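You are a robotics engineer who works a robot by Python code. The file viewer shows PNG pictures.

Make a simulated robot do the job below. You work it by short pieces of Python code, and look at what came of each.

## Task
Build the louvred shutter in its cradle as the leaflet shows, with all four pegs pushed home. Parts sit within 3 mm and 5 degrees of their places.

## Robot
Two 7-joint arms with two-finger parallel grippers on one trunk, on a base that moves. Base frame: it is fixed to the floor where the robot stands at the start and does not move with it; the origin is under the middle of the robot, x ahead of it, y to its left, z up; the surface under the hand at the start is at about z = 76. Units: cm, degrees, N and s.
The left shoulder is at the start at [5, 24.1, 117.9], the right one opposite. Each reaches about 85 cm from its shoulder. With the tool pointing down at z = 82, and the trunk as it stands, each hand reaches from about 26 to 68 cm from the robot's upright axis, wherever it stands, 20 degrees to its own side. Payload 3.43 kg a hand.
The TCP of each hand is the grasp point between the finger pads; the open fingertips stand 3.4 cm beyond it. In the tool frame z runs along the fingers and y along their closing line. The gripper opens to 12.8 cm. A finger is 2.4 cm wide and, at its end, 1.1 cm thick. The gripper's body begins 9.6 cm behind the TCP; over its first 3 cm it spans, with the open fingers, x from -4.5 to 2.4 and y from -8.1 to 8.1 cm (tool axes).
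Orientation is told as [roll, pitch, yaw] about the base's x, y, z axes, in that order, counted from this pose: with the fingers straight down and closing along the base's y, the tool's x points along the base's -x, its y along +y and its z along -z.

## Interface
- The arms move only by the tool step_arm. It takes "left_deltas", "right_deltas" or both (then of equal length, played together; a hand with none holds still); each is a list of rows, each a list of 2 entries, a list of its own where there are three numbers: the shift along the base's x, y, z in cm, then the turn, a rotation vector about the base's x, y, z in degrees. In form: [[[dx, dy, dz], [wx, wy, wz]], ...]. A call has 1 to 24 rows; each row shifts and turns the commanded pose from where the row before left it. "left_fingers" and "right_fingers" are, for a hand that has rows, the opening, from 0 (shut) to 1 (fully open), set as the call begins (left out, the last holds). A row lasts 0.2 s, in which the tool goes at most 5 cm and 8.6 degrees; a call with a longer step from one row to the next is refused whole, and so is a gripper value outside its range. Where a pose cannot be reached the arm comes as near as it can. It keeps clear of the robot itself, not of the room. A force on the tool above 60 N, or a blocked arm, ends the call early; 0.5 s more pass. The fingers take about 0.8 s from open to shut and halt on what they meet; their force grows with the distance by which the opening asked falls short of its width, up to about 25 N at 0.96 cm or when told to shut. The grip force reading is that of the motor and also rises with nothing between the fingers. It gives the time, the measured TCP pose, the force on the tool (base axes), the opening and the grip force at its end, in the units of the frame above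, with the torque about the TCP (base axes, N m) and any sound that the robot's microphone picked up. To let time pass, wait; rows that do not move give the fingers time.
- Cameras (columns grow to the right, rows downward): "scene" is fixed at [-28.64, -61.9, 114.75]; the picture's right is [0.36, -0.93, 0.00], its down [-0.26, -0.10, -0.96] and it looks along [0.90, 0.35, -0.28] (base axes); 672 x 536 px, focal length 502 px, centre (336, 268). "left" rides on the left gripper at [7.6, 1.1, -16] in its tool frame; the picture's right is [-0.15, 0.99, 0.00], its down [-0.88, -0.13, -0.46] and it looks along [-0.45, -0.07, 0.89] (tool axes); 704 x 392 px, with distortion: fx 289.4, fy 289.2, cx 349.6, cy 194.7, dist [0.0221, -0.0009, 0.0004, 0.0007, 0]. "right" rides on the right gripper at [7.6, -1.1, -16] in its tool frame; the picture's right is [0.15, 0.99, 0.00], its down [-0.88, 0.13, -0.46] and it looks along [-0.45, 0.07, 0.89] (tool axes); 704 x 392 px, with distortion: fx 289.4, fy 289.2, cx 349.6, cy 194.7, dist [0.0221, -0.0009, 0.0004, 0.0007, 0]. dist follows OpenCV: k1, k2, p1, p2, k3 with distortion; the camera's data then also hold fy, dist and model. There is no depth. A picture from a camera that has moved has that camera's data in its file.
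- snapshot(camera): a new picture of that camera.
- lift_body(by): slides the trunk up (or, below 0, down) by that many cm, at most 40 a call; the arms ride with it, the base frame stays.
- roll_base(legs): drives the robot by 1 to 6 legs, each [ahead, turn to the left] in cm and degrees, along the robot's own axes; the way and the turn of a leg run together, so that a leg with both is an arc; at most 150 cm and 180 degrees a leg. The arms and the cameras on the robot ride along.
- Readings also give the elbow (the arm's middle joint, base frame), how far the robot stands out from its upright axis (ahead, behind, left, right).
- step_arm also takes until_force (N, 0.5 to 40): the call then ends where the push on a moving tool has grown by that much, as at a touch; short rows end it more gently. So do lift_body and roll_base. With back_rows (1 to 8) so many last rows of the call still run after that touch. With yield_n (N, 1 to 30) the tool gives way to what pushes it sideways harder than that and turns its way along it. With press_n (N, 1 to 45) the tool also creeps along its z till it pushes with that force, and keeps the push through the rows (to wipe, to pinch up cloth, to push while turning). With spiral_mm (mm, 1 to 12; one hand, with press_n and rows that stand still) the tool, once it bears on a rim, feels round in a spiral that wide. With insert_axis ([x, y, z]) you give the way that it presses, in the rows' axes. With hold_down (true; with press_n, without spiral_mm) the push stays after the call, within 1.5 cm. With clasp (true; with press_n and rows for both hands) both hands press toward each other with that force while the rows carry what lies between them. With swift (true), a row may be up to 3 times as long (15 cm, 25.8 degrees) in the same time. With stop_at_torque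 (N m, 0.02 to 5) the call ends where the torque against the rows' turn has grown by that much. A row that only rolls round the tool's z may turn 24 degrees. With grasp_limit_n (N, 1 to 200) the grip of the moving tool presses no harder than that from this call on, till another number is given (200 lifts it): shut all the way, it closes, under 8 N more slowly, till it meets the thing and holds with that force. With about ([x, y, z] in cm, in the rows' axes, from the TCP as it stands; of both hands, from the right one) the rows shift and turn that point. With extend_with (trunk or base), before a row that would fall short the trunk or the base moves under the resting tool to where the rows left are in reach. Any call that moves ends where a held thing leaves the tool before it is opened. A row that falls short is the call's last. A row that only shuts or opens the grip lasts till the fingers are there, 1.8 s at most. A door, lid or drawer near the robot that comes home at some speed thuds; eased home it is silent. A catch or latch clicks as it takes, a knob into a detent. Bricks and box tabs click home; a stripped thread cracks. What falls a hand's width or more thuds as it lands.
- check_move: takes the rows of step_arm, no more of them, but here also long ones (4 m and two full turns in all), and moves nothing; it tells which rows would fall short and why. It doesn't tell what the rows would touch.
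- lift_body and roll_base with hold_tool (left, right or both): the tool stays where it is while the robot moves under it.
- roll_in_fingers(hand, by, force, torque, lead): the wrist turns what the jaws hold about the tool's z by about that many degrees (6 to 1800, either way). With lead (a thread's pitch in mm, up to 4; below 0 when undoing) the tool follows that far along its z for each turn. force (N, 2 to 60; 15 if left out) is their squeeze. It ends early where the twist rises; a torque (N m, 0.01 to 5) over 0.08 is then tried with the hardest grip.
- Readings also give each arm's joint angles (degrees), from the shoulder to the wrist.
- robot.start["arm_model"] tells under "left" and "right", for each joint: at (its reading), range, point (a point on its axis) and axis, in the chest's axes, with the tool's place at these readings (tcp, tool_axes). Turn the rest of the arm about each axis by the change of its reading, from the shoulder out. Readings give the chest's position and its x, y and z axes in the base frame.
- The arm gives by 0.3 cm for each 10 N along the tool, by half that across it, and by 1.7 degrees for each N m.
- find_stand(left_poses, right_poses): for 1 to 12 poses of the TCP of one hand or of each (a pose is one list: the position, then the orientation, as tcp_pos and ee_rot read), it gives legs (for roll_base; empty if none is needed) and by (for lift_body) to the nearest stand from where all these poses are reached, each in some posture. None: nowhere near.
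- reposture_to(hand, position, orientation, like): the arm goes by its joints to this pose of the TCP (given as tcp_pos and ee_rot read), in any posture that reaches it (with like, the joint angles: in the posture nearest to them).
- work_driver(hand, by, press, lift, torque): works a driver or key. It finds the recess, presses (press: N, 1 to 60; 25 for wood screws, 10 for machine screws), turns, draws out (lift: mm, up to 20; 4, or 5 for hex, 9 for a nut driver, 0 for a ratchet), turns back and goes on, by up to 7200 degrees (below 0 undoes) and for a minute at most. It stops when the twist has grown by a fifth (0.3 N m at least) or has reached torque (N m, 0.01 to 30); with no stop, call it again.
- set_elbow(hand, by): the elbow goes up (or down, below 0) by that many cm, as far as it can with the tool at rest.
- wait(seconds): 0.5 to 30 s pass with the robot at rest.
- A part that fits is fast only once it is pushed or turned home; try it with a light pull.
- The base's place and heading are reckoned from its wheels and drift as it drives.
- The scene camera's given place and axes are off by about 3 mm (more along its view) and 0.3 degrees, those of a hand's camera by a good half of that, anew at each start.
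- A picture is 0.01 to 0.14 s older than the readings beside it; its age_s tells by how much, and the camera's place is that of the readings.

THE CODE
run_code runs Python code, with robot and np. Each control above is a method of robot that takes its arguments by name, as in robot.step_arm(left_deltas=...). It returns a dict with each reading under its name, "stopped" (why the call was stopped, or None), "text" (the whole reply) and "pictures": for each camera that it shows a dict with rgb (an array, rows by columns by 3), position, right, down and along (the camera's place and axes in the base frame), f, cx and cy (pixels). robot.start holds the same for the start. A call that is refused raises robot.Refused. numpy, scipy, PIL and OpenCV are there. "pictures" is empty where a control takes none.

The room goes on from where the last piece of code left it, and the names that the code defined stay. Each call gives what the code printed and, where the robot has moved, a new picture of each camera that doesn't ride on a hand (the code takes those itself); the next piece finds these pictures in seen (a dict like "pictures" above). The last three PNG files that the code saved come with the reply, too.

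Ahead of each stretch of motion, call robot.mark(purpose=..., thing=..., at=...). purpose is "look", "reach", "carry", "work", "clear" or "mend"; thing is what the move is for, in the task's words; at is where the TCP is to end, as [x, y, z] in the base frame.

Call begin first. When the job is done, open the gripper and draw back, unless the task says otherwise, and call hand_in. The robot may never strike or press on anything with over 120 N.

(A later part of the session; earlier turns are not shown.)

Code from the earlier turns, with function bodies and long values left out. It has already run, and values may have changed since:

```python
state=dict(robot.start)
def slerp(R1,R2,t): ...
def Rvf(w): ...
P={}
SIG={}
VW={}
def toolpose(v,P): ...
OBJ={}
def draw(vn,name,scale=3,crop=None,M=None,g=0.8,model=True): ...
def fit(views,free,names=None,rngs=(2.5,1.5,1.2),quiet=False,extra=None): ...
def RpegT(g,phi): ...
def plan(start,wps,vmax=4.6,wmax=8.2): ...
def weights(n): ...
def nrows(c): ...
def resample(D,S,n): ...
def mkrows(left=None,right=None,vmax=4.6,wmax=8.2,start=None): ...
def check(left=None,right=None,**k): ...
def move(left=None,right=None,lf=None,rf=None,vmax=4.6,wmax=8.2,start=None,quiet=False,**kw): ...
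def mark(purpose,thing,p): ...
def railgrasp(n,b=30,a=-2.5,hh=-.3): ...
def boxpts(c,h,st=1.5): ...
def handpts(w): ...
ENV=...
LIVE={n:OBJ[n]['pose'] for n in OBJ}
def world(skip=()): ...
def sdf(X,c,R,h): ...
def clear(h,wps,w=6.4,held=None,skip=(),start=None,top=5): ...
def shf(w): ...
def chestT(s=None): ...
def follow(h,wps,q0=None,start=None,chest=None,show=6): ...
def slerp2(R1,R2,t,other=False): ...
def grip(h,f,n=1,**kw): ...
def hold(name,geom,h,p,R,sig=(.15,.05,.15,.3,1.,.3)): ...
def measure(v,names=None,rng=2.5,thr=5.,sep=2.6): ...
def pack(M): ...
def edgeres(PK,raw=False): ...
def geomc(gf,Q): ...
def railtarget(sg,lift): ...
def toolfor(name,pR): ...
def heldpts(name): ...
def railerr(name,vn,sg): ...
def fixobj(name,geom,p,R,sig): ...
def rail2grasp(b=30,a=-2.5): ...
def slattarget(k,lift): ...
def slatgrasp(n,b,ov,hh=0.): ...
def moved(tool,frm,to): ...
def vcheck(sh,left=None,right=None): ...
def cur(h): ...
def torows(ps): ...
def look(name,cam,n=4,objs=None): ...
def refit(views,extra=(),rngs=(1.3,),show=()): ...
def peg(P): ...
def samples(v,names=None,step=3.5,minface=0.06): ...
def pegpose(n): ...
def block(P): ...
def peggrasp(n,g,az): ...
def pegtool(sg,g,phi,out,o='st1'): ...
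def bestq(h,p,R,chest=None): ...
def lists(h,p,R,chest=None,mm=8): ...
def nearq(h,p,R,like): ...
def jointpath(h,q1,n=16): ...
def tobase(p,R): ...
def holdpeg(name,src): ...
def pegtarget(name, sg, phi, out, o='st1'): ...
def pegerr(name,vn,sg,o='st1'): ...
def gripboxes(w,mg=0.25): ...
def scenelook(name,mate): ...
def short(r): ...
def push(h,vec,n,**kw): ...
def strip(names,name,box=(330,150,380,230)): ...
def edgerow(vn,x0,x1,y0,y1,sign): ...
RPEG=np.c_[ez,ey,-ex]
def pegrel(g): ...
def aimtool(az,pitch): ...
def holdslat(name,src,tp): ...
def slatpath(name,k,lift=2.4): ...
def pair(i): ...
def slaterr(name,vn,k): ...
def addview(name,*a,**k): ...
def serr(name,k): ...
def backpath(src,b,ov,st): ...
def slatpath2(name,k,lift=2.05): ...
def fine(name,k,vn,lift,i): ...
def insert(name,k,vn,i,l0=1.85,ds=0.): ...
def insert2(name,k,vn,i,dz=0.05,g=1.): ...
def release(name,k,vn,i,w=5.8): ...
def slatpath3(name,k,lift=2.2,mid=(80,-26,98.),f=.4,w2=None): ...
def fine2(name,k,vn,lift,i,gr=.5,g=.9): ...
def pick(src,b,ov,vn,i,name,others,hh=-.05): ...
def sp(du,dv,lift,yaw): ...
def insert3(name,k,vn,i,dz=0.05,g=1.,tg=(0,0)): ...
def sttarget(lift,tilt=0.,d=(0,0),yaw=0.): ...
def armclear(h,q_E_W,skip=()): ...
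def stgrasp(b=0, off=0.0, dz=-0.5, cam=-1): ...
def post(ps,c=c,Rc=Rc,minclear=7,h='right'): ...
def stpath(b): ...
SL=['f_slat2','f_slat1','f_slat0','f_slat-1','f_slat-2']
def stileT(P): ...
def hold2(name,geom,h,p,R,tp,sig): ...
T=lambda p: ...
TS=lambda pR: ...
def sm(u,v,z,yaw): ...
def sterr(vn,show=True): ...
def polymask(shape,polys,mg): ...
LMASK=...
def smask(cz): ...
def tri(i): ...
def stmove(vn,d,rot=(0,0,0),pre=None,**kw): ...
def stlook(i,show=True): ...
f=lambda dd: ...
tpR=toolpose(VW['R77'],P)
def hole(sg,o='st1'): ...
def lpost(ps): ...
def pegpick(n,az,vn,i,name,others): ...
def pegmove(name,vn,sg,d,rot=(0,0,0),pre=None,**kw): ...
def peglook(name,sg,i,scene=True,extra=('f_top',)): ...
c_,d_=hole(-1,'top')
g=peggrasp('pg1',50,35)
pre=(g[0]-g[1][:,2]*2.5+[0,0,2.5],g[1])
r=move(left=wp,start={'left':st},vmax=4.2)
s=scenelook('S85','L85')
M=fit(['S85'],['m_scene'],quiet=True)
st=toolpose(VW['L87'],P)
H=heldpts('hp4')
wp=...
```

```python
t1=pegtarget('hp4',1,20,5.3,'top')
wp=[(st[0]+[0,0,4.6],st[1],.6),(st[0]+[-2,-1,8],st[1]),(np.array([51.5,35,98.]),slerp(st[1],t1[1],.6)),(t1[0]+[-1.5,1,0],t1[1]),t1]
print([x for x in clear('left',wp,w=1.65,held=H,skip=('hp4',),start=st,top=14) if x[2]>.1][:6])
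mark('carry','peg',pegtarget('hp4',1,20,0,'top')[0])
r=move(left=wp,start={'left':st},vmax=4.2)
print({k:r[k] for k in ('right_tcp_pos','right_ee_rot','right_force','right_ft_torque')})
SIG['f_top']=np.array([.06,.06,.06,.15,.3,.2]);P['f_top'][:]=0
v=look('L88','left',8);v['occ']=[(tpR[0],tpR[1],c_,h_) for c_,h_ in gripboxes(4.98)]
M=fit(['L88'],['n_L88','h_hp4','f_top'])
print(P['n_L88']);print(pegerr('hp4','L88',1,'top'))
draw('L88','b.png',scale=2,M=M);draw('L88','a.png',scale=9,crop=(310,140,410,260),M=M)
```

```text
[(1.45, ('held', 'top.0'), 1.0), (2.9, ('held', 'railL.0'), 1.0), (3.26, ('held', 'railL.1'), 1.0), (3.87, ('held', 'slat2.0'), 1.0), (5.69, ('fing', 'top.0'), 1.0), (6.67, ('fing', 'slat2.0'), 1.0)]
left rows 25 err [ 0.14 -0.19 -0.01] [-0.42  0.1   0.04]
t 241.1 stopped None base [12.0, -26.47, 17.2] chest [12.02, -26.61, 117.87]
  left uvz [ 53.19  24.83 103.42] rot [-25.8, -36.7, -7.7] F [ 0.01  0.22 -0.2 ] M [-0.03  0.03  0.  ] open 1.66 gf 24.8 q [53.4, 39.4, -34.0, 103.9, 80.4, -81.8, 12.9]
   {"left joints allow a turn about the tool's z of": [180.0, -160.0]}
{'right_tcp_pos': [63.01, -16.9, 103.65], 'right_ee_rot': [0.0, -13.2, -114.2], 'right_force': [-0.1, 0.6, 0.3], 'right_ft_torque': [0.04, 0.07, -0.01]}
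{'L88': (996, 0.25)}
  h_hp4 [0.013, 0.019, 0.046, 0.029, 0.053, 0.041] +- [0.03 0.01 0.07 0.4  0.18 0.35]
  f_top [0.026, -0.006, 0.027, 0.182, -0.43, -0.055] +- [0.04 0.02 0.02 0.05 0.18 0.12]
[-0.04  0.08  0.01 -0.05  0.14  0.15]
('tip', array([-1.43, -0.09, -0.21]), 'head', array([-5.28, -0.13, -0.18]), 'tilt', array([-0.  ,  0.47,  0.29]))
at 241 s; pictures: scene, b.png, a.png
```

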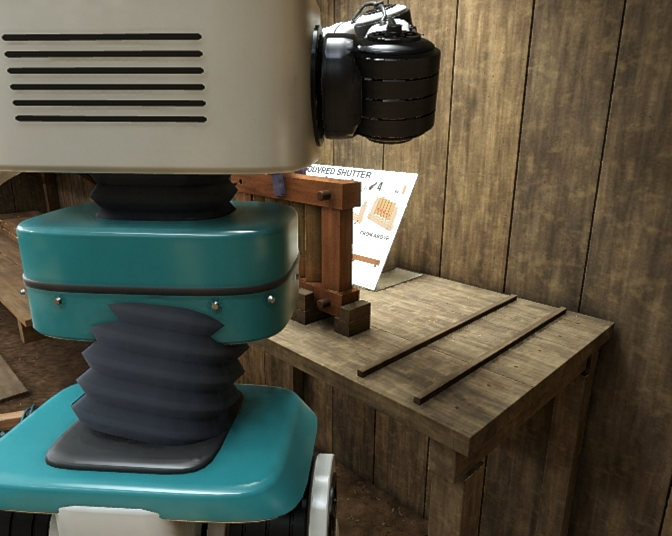

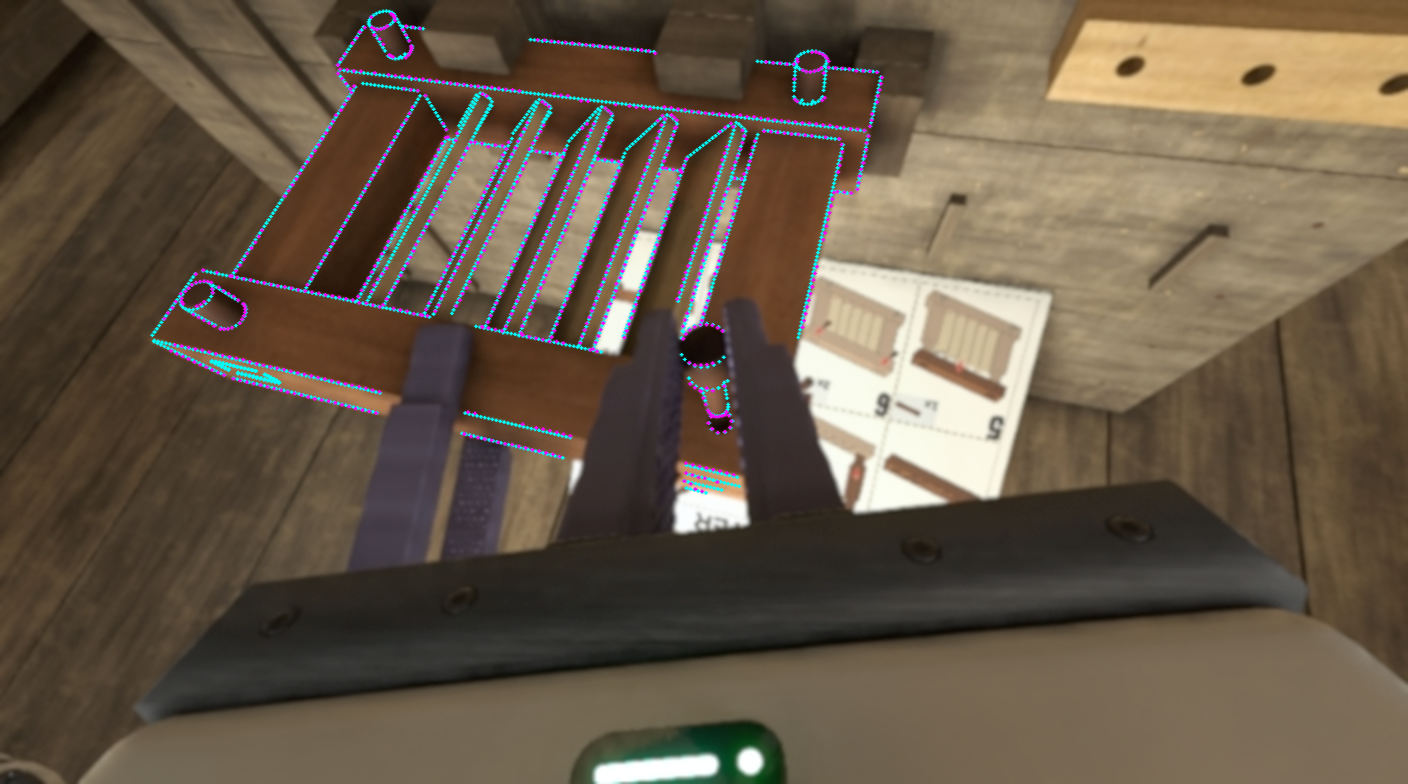

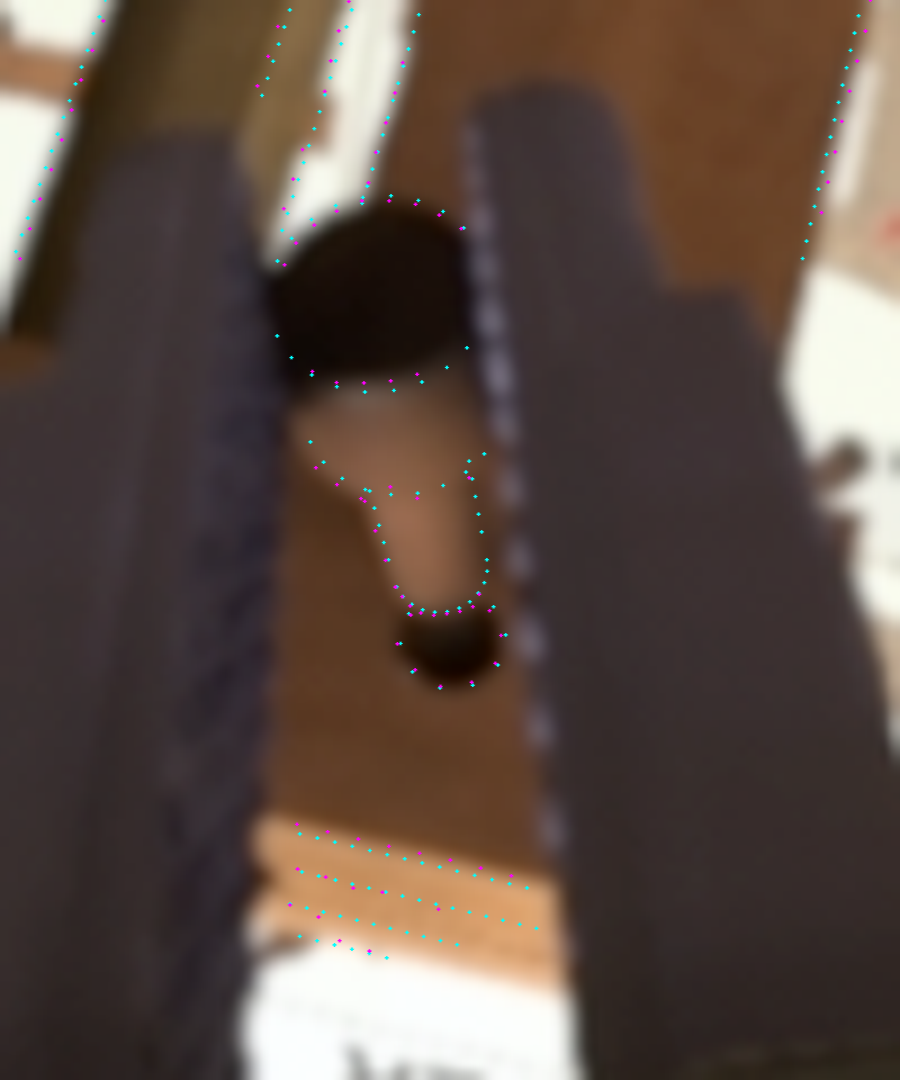

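```python
r=pegmove('hp4','L88',1,[.85,.08,.17],[0,-.3,-.1],vmax=.5)
def peglook2(name,i,prev,extra=('f_top',)):
    v=look('L%d'%i,'left',8);v['occ']=[(tpR[0],tpR[1],c_,h_) for c_,h_ in gripboxes(4.98)];use=prev+['L%d'%i]
    M=fit(use,['n_'+x for x in use]+['h_'+name]+list(extra));print(pegerr(name,'L%d'%i,1,'top'));draw('L%d'%i,'a.png',scale=9,crop=(310,140,410,260),M=M);return M
M=peglook2('hp4',89,['L88'])
```

```text
left rows 2 err [ 0.04  0.13 -0.11] [ 0.09  0.17 -0.11]
t 241.8 stopped None base [11.99, -26.47, 17.2] chest [12.03, -26.61, 117.87]
  left uvz [ 54.05  25.14 103.42] rot [-25.7, -36.7, -7.8] F [0.9  0.19 0.4 ] M [ 0.01  0.   -0.03] open 1.66 gf 25.2 q [54.6, 37.9, -34.8, 102.0, 79.8, -82.0, 12.5]
   {"left joints allow a turn about the tool's z of": [180.0, -170.0]}
  right [-0.03 -0.67  0.4 ] [0.07 0.12 0.01] [ 64.37  10.64 103.65]
{'L88': (999, 0.26), 'L89': (993, 0.25)}
  h_hp4 [0.016, -0.022, 0.063, -0.293, -0.113, -0.367] +- [0.03 0.01 0.06 0.4  0.13 0.34]
  f_top [0.01, 0.008, 0.039, 0.144, -0.491, -0.074] +- [0.04 0.02 0.01 0.04 0.14 0.11]
('tip', array([-0.53,  0.01, -0.12]), 'head', array([-4.38, -0.06, -0.08]), 'tilt', array([-0.01,  0.64,  0.74]))
at 242 s; pictures: scene, a.png
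```

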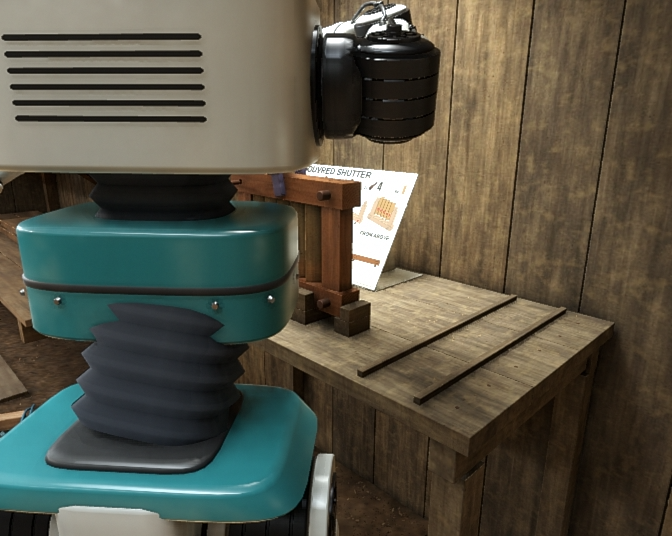

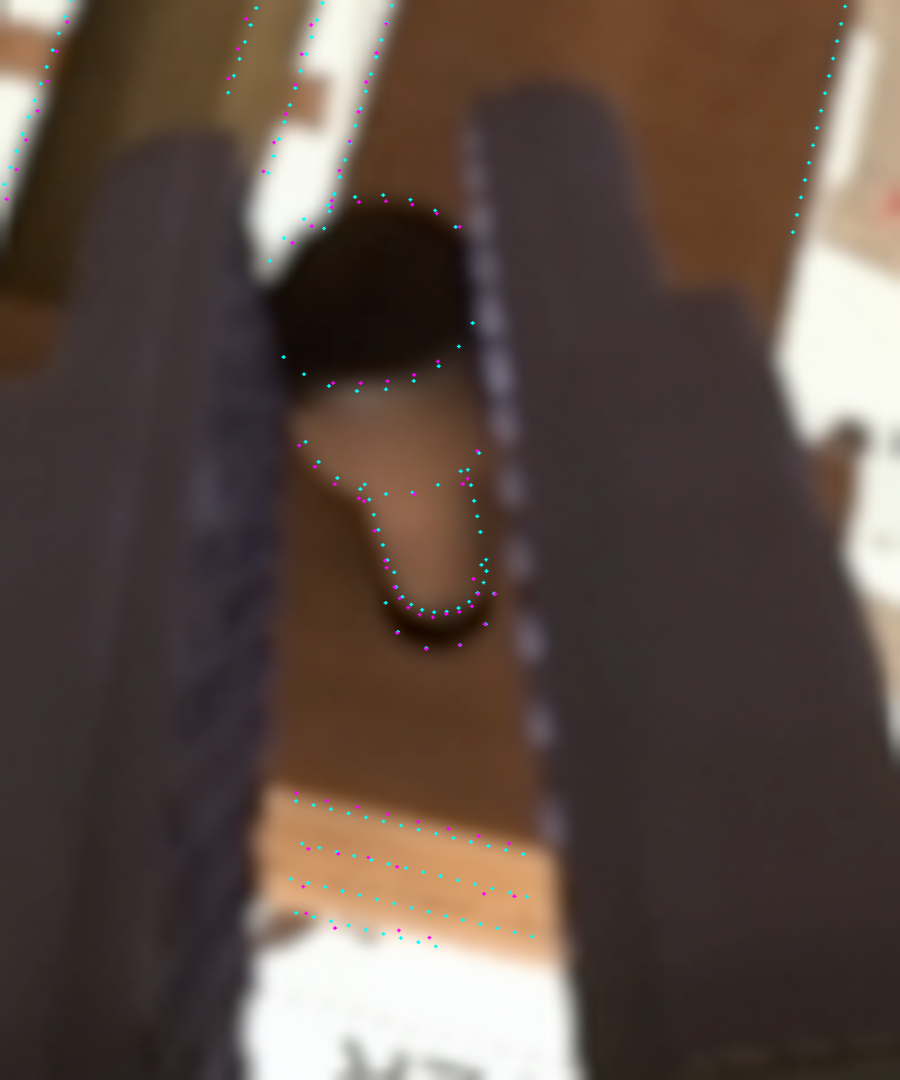

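```python
mark('work','peg',pegtarget('hp4',1,20,0,'top')[0])
r=pegmove('hp4','L89',1,[4.85,.01,.09],pre=.2,vmax=.4,until_force=5)
SIG['f_top']=np.array([.2,.1,.06,.15,.3,.5])
v=look('L90','left',8);v['occ']=[(tpR[0],tpR[1],c_,h_) for c_,h_ in gripboxes(4.98)]
M=fit(['L90'],['n_L90','f_top']);print(pegerr('hp4','L90',1,'top'))
draw('L90','a.png',scale=9,crop=(310,140,410,260),M=M);draw('L90','b.png',scale=2,M=M)
```

```text
left rows 14 err [-0.24  0.11  0.12] [ 0.2  -0.58 -0.34]
t 244.9 stopped None base [11.99, -26.46, 17.2] chest [12.01, -26.6, 117.87]
  left uvz [ 58.66  25.17 103.72] rot [-25.6, -37.1, -8.1] F [-4.36 -1.76  1.  ] M [-0.01  0.03 -0.23] open 1.66 gf 25.4 q [59.3, 30.8, -38.2, 93.1, 76.6, -81.2, 10.6]
   {"left joints allow a turn about the tool's z of": [180.0, -180.0]}
  right [ 3.86  3.84 -0.7 ] [-0.01  0.09 -0.33] [ 64.45  10.64 103.66]
{'L90': (937, 0.29)}
  f_top [0.042, -0.016, 0.073, 0.247, -0.601, -0.206] +- [0.04 0.01 0.02 0.06 0.16 0.14]
('tip', array([ 4.01,  0.  , -0.01]), 'head', array([ 0.16, -0.06,  0.01]), 'tilt', array([-0.01,  0.49,  0.79]))
at 245 s; pictures: scene, a.png, b.png
```

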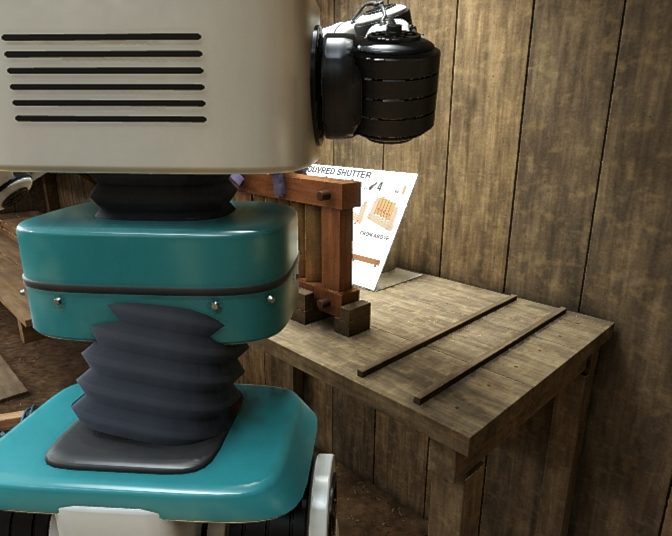

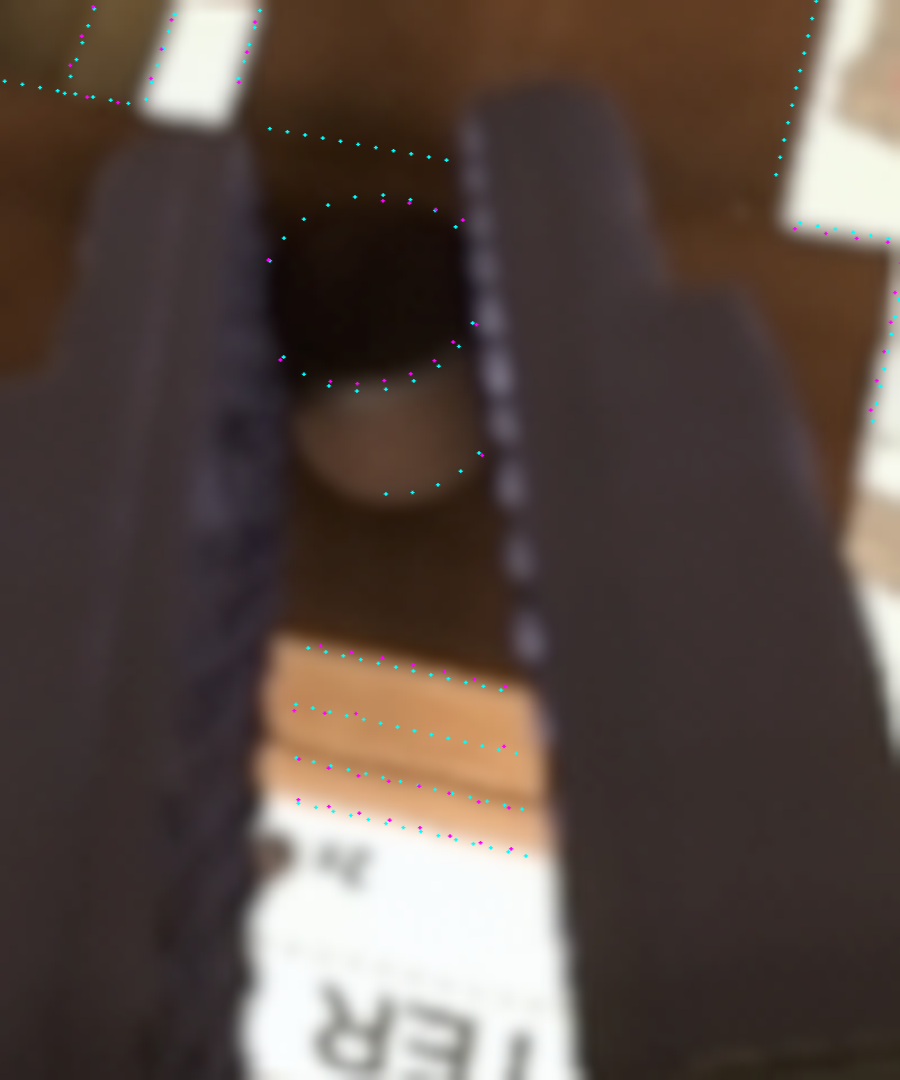

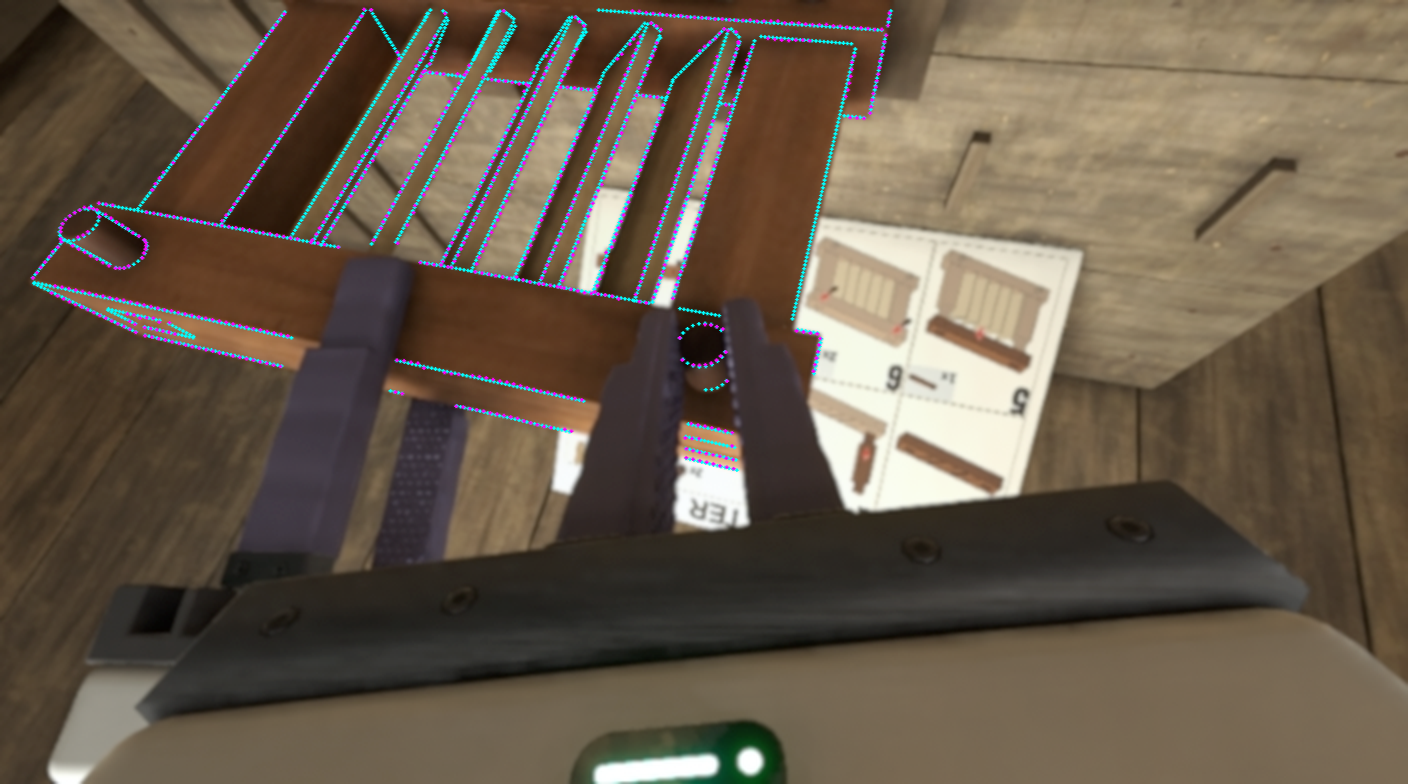

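```python
st=toolpose(VW['L90'],P)
end=(st[0]+[-11,0,1.0],st[1])
wp=[(st[0]+[-3,0,.3],st[1],1.),end]
print(clear('left',wp,w=3.4,skip=('hp4',),start=st,top=4),check(left=wp),lpost(end))
mark('clear','peg',end[0])
r=grip('left',3.6/12.8)
c_,d_=hole(1,'top');fixobj('pegLT',peg,c_,OBJ['top']['pose'](P)[1]@Rvf([0,0,180])@RPEG,(.3,.1,.1,1,1,1));del LIVE['hp4']
v=look('L91','left',8);v['occ']=[(tpR[0],tpR[1],c_,h_) for c_,h_ in gripboxes(4.98)]
r=move(left=wp,start={'left':st},lf=3.6/12.8,vmax=2.8)
print('  right',T(r['right_force']),T(r['right_ft_torque']),T(r['right_tcp_pos']))
v=look('L92','left',8);v['occ']=[(tpR[0],tpR[1],c_,h_) for c_,h_ in gripboxes(4.98)]
M=fit(['L91','L92'],['n_L91','n_L92','f_top','f_pegLT','f_pegRT'])
for n,sg in(('pegLT',1),('pegRT',-1)): print(n,OBJ[n]['pose'](P)[0]-hole(sg,'top')[0])
draw('L91','a.png',scale=7,crop=(290,130,430,260),M=M);draw('L92','b.png',scale=2,M=M)
```

```text
[(0.24, ('fing', 'top.0'), 0.0), (1.74, ('fing', 'railL.0'), 0.0), (1.88, ('fing', 'railL.1'), 0.0), (1.98, ('fing', 'slat2.0'), 0.0)] (4, 'every row is in reach') ([50.0, 49.0, -30.0, 112.0, 87.0, -82.0, 14.0], 32, np.float64(26.5))
t 246.7 stopped None base [12.0, -26.47, 17.2] chest [12.04, -26.6, 117.87]
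  left uvz [ 58.6   25.2  103.69] rot [-25.4, -36.9, -8.1] F [ 0.36 -0.06 -0.3 ] M [ 0.05  0.02 -0.02] open 3.6 gf 0.0 q [59.3, 30.9, -38.2, 93.2, 76.6, -81.3, 10.7]
   {"left joints allow a turn about the tool's z of": [180.0, -180.0]}
left rows 5 err [ 0.11 -0.03 -0.19] [ 0.02 -0.2  -0.2 ]
t 248.1 stopped None base [11.99, -26.47, 17.2] chest [12.01, -26.59, 117.87]
  left uvz [ 47.77  25.   104.45] rot [-25.5, -37.0, -8.1] F [-1.18  0.67 -0.4 ] M [-0.01 -0.03  0.01] open 3.6 gf 0.0 q [48.4, 47.7, -28.0, 112.4, 86.0, -82.7, 13.5]
   {"left joints allow a turn about the tool's z of": [180.0, -160.0]}
  right [0.08 2.01 0.4 ] [ 0.    0.   -0.03] [ 64.35  10.63 103.65]
{'L91': (962, 0.25), 'L92': (932, 0.25)}
  f_top [-0.068, 0.054, 0.016, 0.139, -0.748, -0.008] +- [0.04 0.02 0.02 0.04 0.13 0.13]
  f_pegLT [0.012, -0.047, -0.13, 0.036, -1.789, 0.272] +- [0.1  0.03 0.04 1.   0.41 0.53]
  f_pegRT [-0.103, -0.017, 0.026, 0.13, -2.592, 0.385] +- [0.03 0.04 0.02 1.   0.4  0.48]
pegLT [ 0.16 -0.1  -0.04]
pegRT [ 0.04 -0.1   0.01]
at 248 s; pictures: scene, a.png, b.png
```

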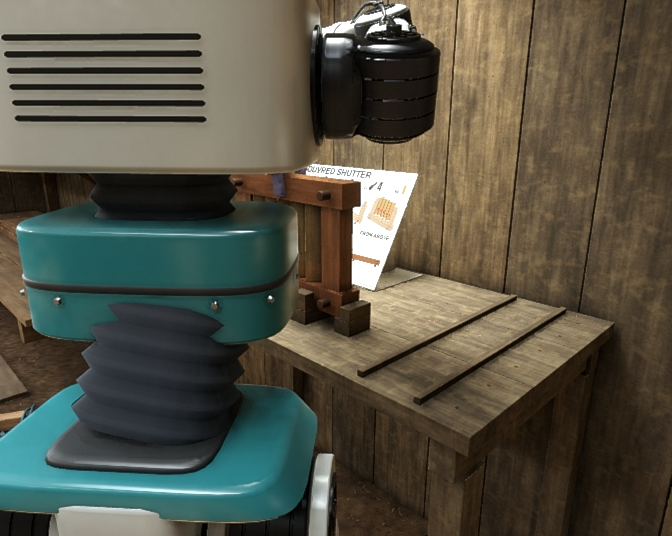

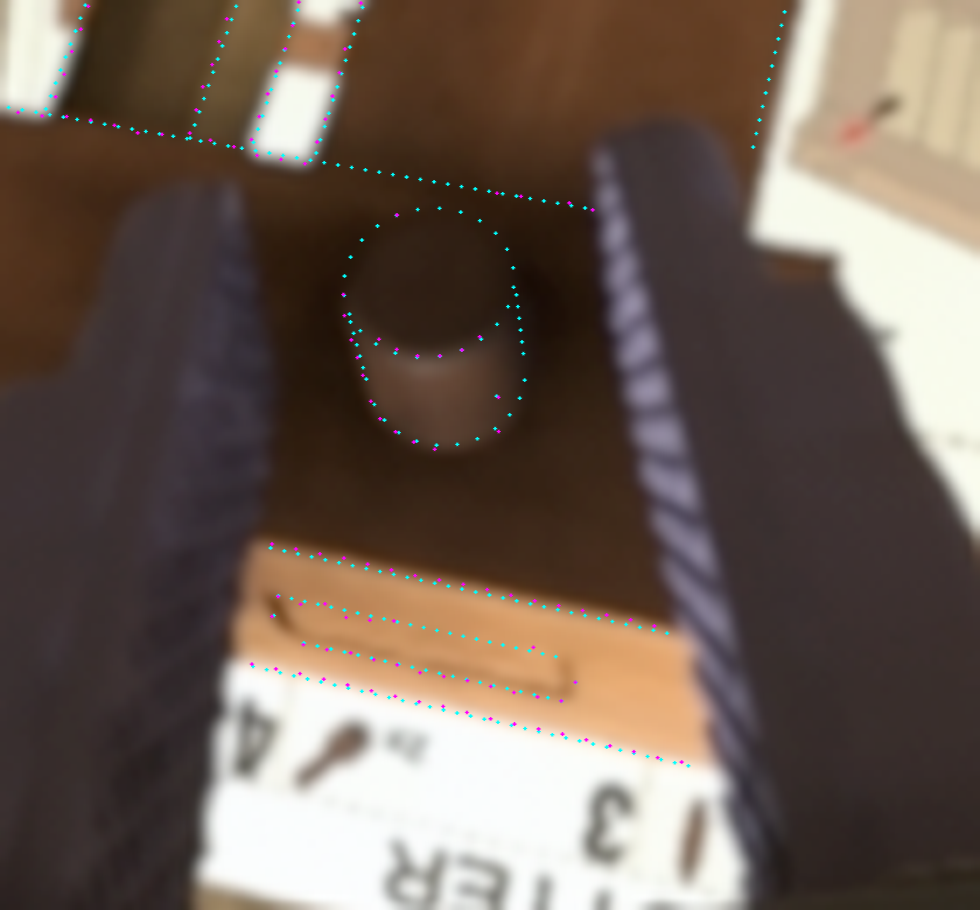

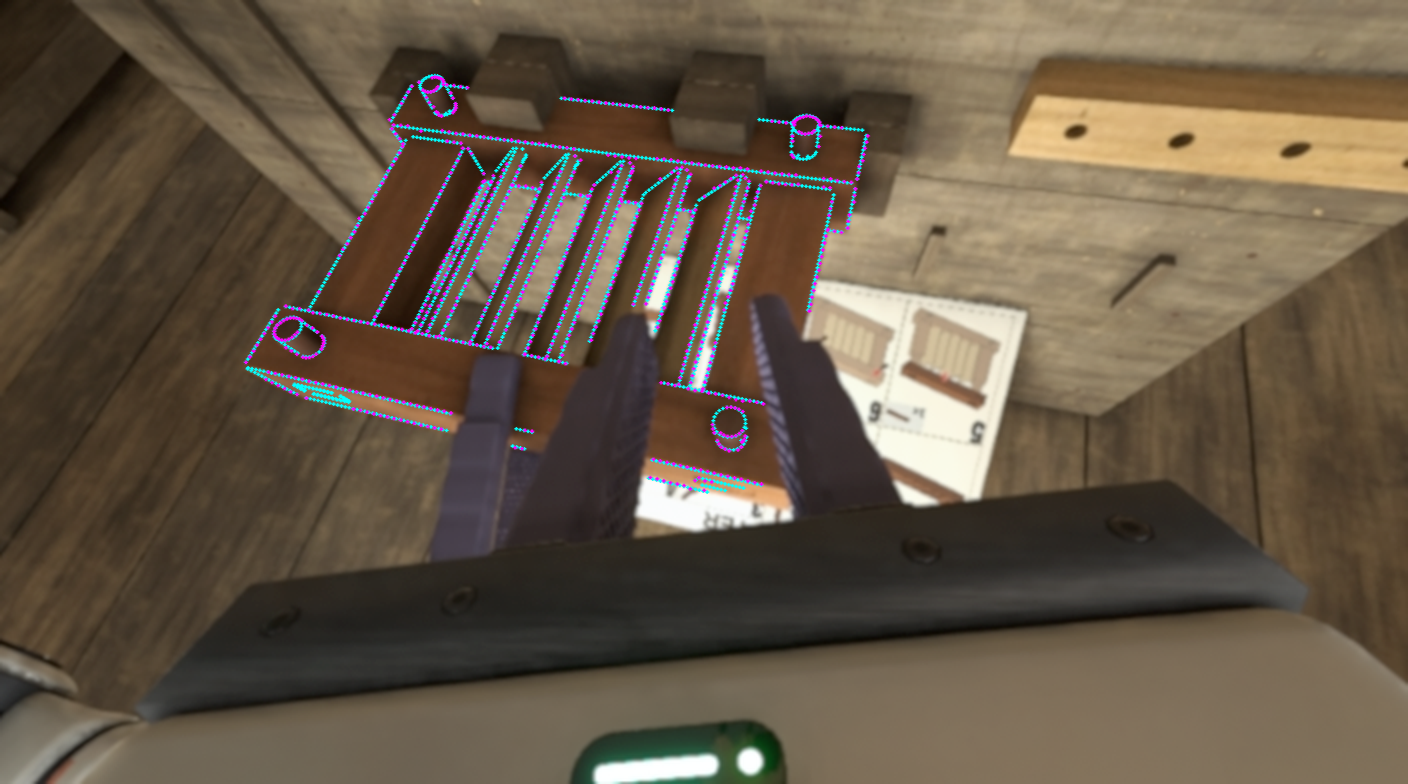

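```python
s=scenelook('S92','L92');s['occ']=[(tpR[0],tpR[1],c_,h_) for c_,h_ in gripboxes(4.98)];s['mask']=smask(state['chest position'][2])
for n in('pegLB','pegRB'): print(n,'prior',SIG['f_'+n],P['f_'+n],OBJ[n]['pose'](P)[0]-hole(1 if n=='pegLB' else -1)[0]);SIG['f_'+n]=np.array([.4,.06,.06,1,1,1.])
vw=['L88','L89','L92','S92','L70','R69','L81']
M=fit(vw,['n_'+x for x in vw if x[0]!='S']+['f_pegLB','f_pegRB','m_scene'])
for n,sg in(('pegLB',1),('pegRB',-1)): print(n,OBJ[n]['pose'](P)[0]-hole(sg)[0])
st=cur('right')
wp=[(st[0]+[0,0,5.],st[1],1.),(st[0]+[-2,-4,9.],st[1]),(st[0]+[-6,-12,13.],Rvf([10,0,0])@st[1])]
for nm in('rbody','rcam','rwrist','rfing'): ENV.pop(nm,None)
print(clear('right',wp,w=8,top=4),check(right=wp));follow('right',wp,show=4)
draw('L92','a.png',scale=4,crop=(110,15,450,260),model=False,g=.65)
```

```text
pegLB prior [0.2 0.1 0.1 1.  1.  1. ] [-0.08 -0.05 -0.03 -0.29 -2.4   0.63] [-0.05 -0.04 -0.03]
pegRB prior [0.2 0.1 0.1 1.  1.  1. ] [-0.07  0.01 -0.11  0.03 -1.44 -0.78] [-0.03 -0.01 -0.11]
{'L88': (1014, 0.24), 'L89': (996, 0.23), 'L92': (940, 0.25), 'S92': (275, 0.19), 'L70': (824, 0.22), 'R69': (630, 0.19), 'L81': (337, 0.28)}
  f_pegLB [0.007, -0.008, -0.011, -0.094, -3.855, 0.108] +- [0.01 0.02 0.02 1.   0.41 0.53]
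  f_pegRB [-0.033, 0.053, -0.107, 0.147, -0.886, 0.304] +- [0.01 0.01 0.01 1.   0.35 0.37]
  m_scene [0.309, -0.613, -0.09, -0.259, -0.033, -0.297] +- [0.07 0.07 0.06 0.03 0.04 0.03]
pegLB [ 0.03  0.01 -0.01]
pegRB [ 0.    0.03 -0.11]
[(1.28, ('fing', 'top.0'), 0.17), (1.82, ('fing', 'slat0.0'), 0.0), (2.23, ('fing', 'slat-1.0'), 0.0), (2.81, ('fing', 'slat1.0'), 0.0)] (8, 'every row is in reach')
    (array([ 109.,    3., -107.,   57.,  -65.,  100.,    2.]), 15, array([ 64., -14., 127.]))
    (array([ 123.,    4., -117.,   62.,  -50.,  100.,    0.]), 15, array([ 62., -16., 134.]))
    (array([ 132.,    9., -121.,   74.,  -43.,   96.,    2.]), 19, array([ 61., -21., 138.]))
    (array([ 144.,   23., -118.,   96.,  -42.,   89.,   10.]), 26, array([ 62., -30., 141.]))
at 248 s; pictures: scene, a.png
```

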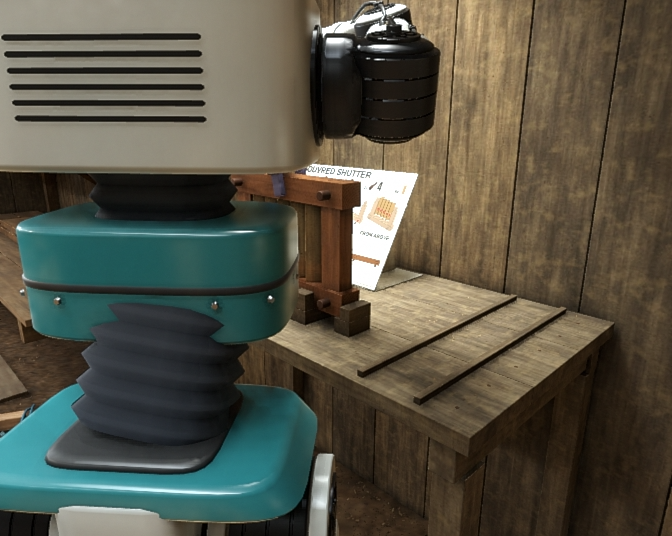

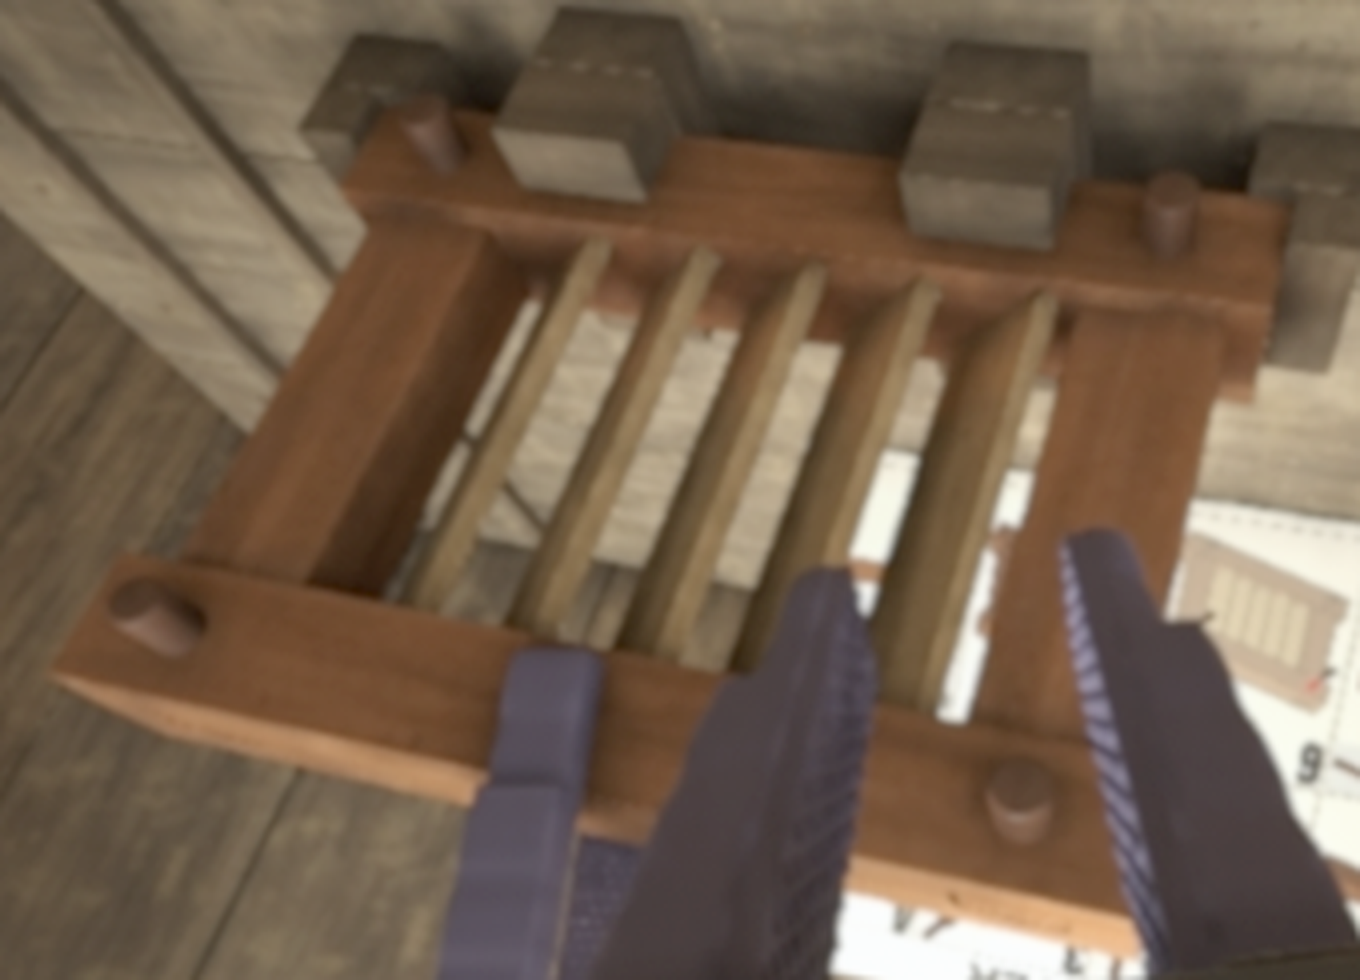

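```python
mark('clear','top stile',wp[-1][0])
r=grip('right',8/12.8)
st=cur('right');sl_=cur('left')
wp=[(st[0]+[0,0,5.],st[1],1.),(st[0]+[-2,-4,9.],st[1]),(st[0]+[-6,-12,13.],Rvf([10,0,0])@st[1])]
print(clear('right',wp,w=12.8,top=3))
r=move(right=wp,left=[(sl_[0]+[-2.5,0,.3],sl_[1])],rf=1.,lf=1.,vmax=3.)
v=look('L93','left',8);v['mask']=LMASK;look('R93','right',4);s=scenelook('S93','R93');s['occ']=[];s['mask']=smask(state['chest position'][2])
for n in SL: SIG[n]=np.array([.1,.1,.03,.5,.5,1.])
SIG['f_top']=np.array([.2,.2,.1,.3,.6,.5])
vw=['L93','R93','S93']
M=fit(vw,['n_L93','n_R93','m_scene','f_top','f_pegLT','f_pegRT','f_railL','f_railR']+SL)
draw('L93','a.png',scale=2,model=False,g=.7);draw('R93','b.png',scale=2,M=M)
```

```text
t 248.8 stopped None base [11.99, -26.47, 17.2] chest [12.01, -26.61, 117.87]
  right uvz [ 64.37  10.57 103.6 ] rot [0.2, -13.2, -114.1] F [-0.41 -0.3  -0.7 ] M [ 0.01  0.02 -0.02] open 7.98 gf 0.0 q [107.5, 3.6, -105.2, 57.3, -67.4, 101.3, 2.7]
   {"right joints allow a turn about the tool's z of": [180.0, -170.0]}
[(3.46, ('fing', 'top.0'), 0.25), (4.24, ('fing', 'slat0.0'), 0.08), (4.54, ('fing', 'slat-1.0'), 0.0)]
left rows 11 err [-0.16  0.15 -0.01] [0. 0. 0.]
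right rows 11 err [-0.1   0.12  0.  ] [ 0.3  -0.05 -0.09]
t 251.5 stopped None base [11.99, -26.46, 17.2] chest [12.01, -26.6, 117.95]
  left uvz [ 45.26  25.06 104.8 ] rot [-25.5, -36.8, -8.1] F [ 0.16 -0.59  0.6 ] M [ 0.02 -0.01  0.01] open 12.83 gf 0.1 q [45.4, 51.9, -24.7, 115.5, 89.2, -82.4, 13.0]
  right uvz [ 58.28  -1.31 116.6 ] rot [0.3, -2.9, -114.2] F [ 1.06 -0.4   0.2 ] M [0.01 0.02 0.03] open 12.78 gf 0.1 q [128.8, 28.0, -98.1, 96.7, -54.3, 99.5, 19.9]
   {"left joints allow a turn about the tool's z of": [180.0, -160.0], "right joints allow a turn about the tool's z of": [180.0, -200.0]}
{'L93': (951, 0.17), 'R93': (320, 0.17), 'S93': (280, 0.17)}
  m_scene [0.243, -0.652, -0.074, -0.263, -0.041, -0.306] +- [0.07 0.07 0.06 0.03 0.04 0.03]
  f_top [0.048, 0.026, -0.007, 0.058, -0.193, -0.294] +- [0.03 0.02 0.02 0.06 0.16 0.09]
  f_pegLT [-0.292, 0.006, 0.004, 0.008, -2.697, -0.046] +- [0.19 0.03 0.05 1.   0.52 0.67]
  f_pegRT [-0.126, -0.039, -0.012, -0.138, -0.847, 0.56] +- [0.02 0.02 0.02 1.   0.48 0.52]
  f_railL [-0.286, 0.069, 0.024, -0.243, -2.32, -1.596] +- [0.08 0.04 0.05 0.2  0.74 1.07]
  f_railR [0.058, 0.002, -0.002, 0.08, 0.152, -0.483] +- [0.02 0.02 0.03 0.21 0.21 0.33]
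  f_slat2 [-0.051, -0.024, -0.0, -0.046, -0.091, 0.002] +- [0.08 0.03 0.03 0.17 0.45 0.31]
  f_slat1 [-0.045, -0.018, -0.0, -0.016, -0.057, -0.186] +- [0.07 0.03 0.03 0.2  0.43 0.3 ]
  f_slat0 [-0.084, -0.004, -0.0, -0.061, -0.182, -0.463] +- [0.07 0.04 0.03 0.24 0.42 0.28]
  f_slat-1 [-0.048, -0.025, -0.0, 0.004, 0.038, -0.444] +- [0.03 0.02 0.03 0.14 0.27 0.28]
  f_slat-2 [-0.102, -0.007, 0.0, 0.095, 0.052, -0.667] +- [0.04 0.03 0.03 0.25 0.33 0.27]
at 251 s; pictures: scene, a.png, b.png
```

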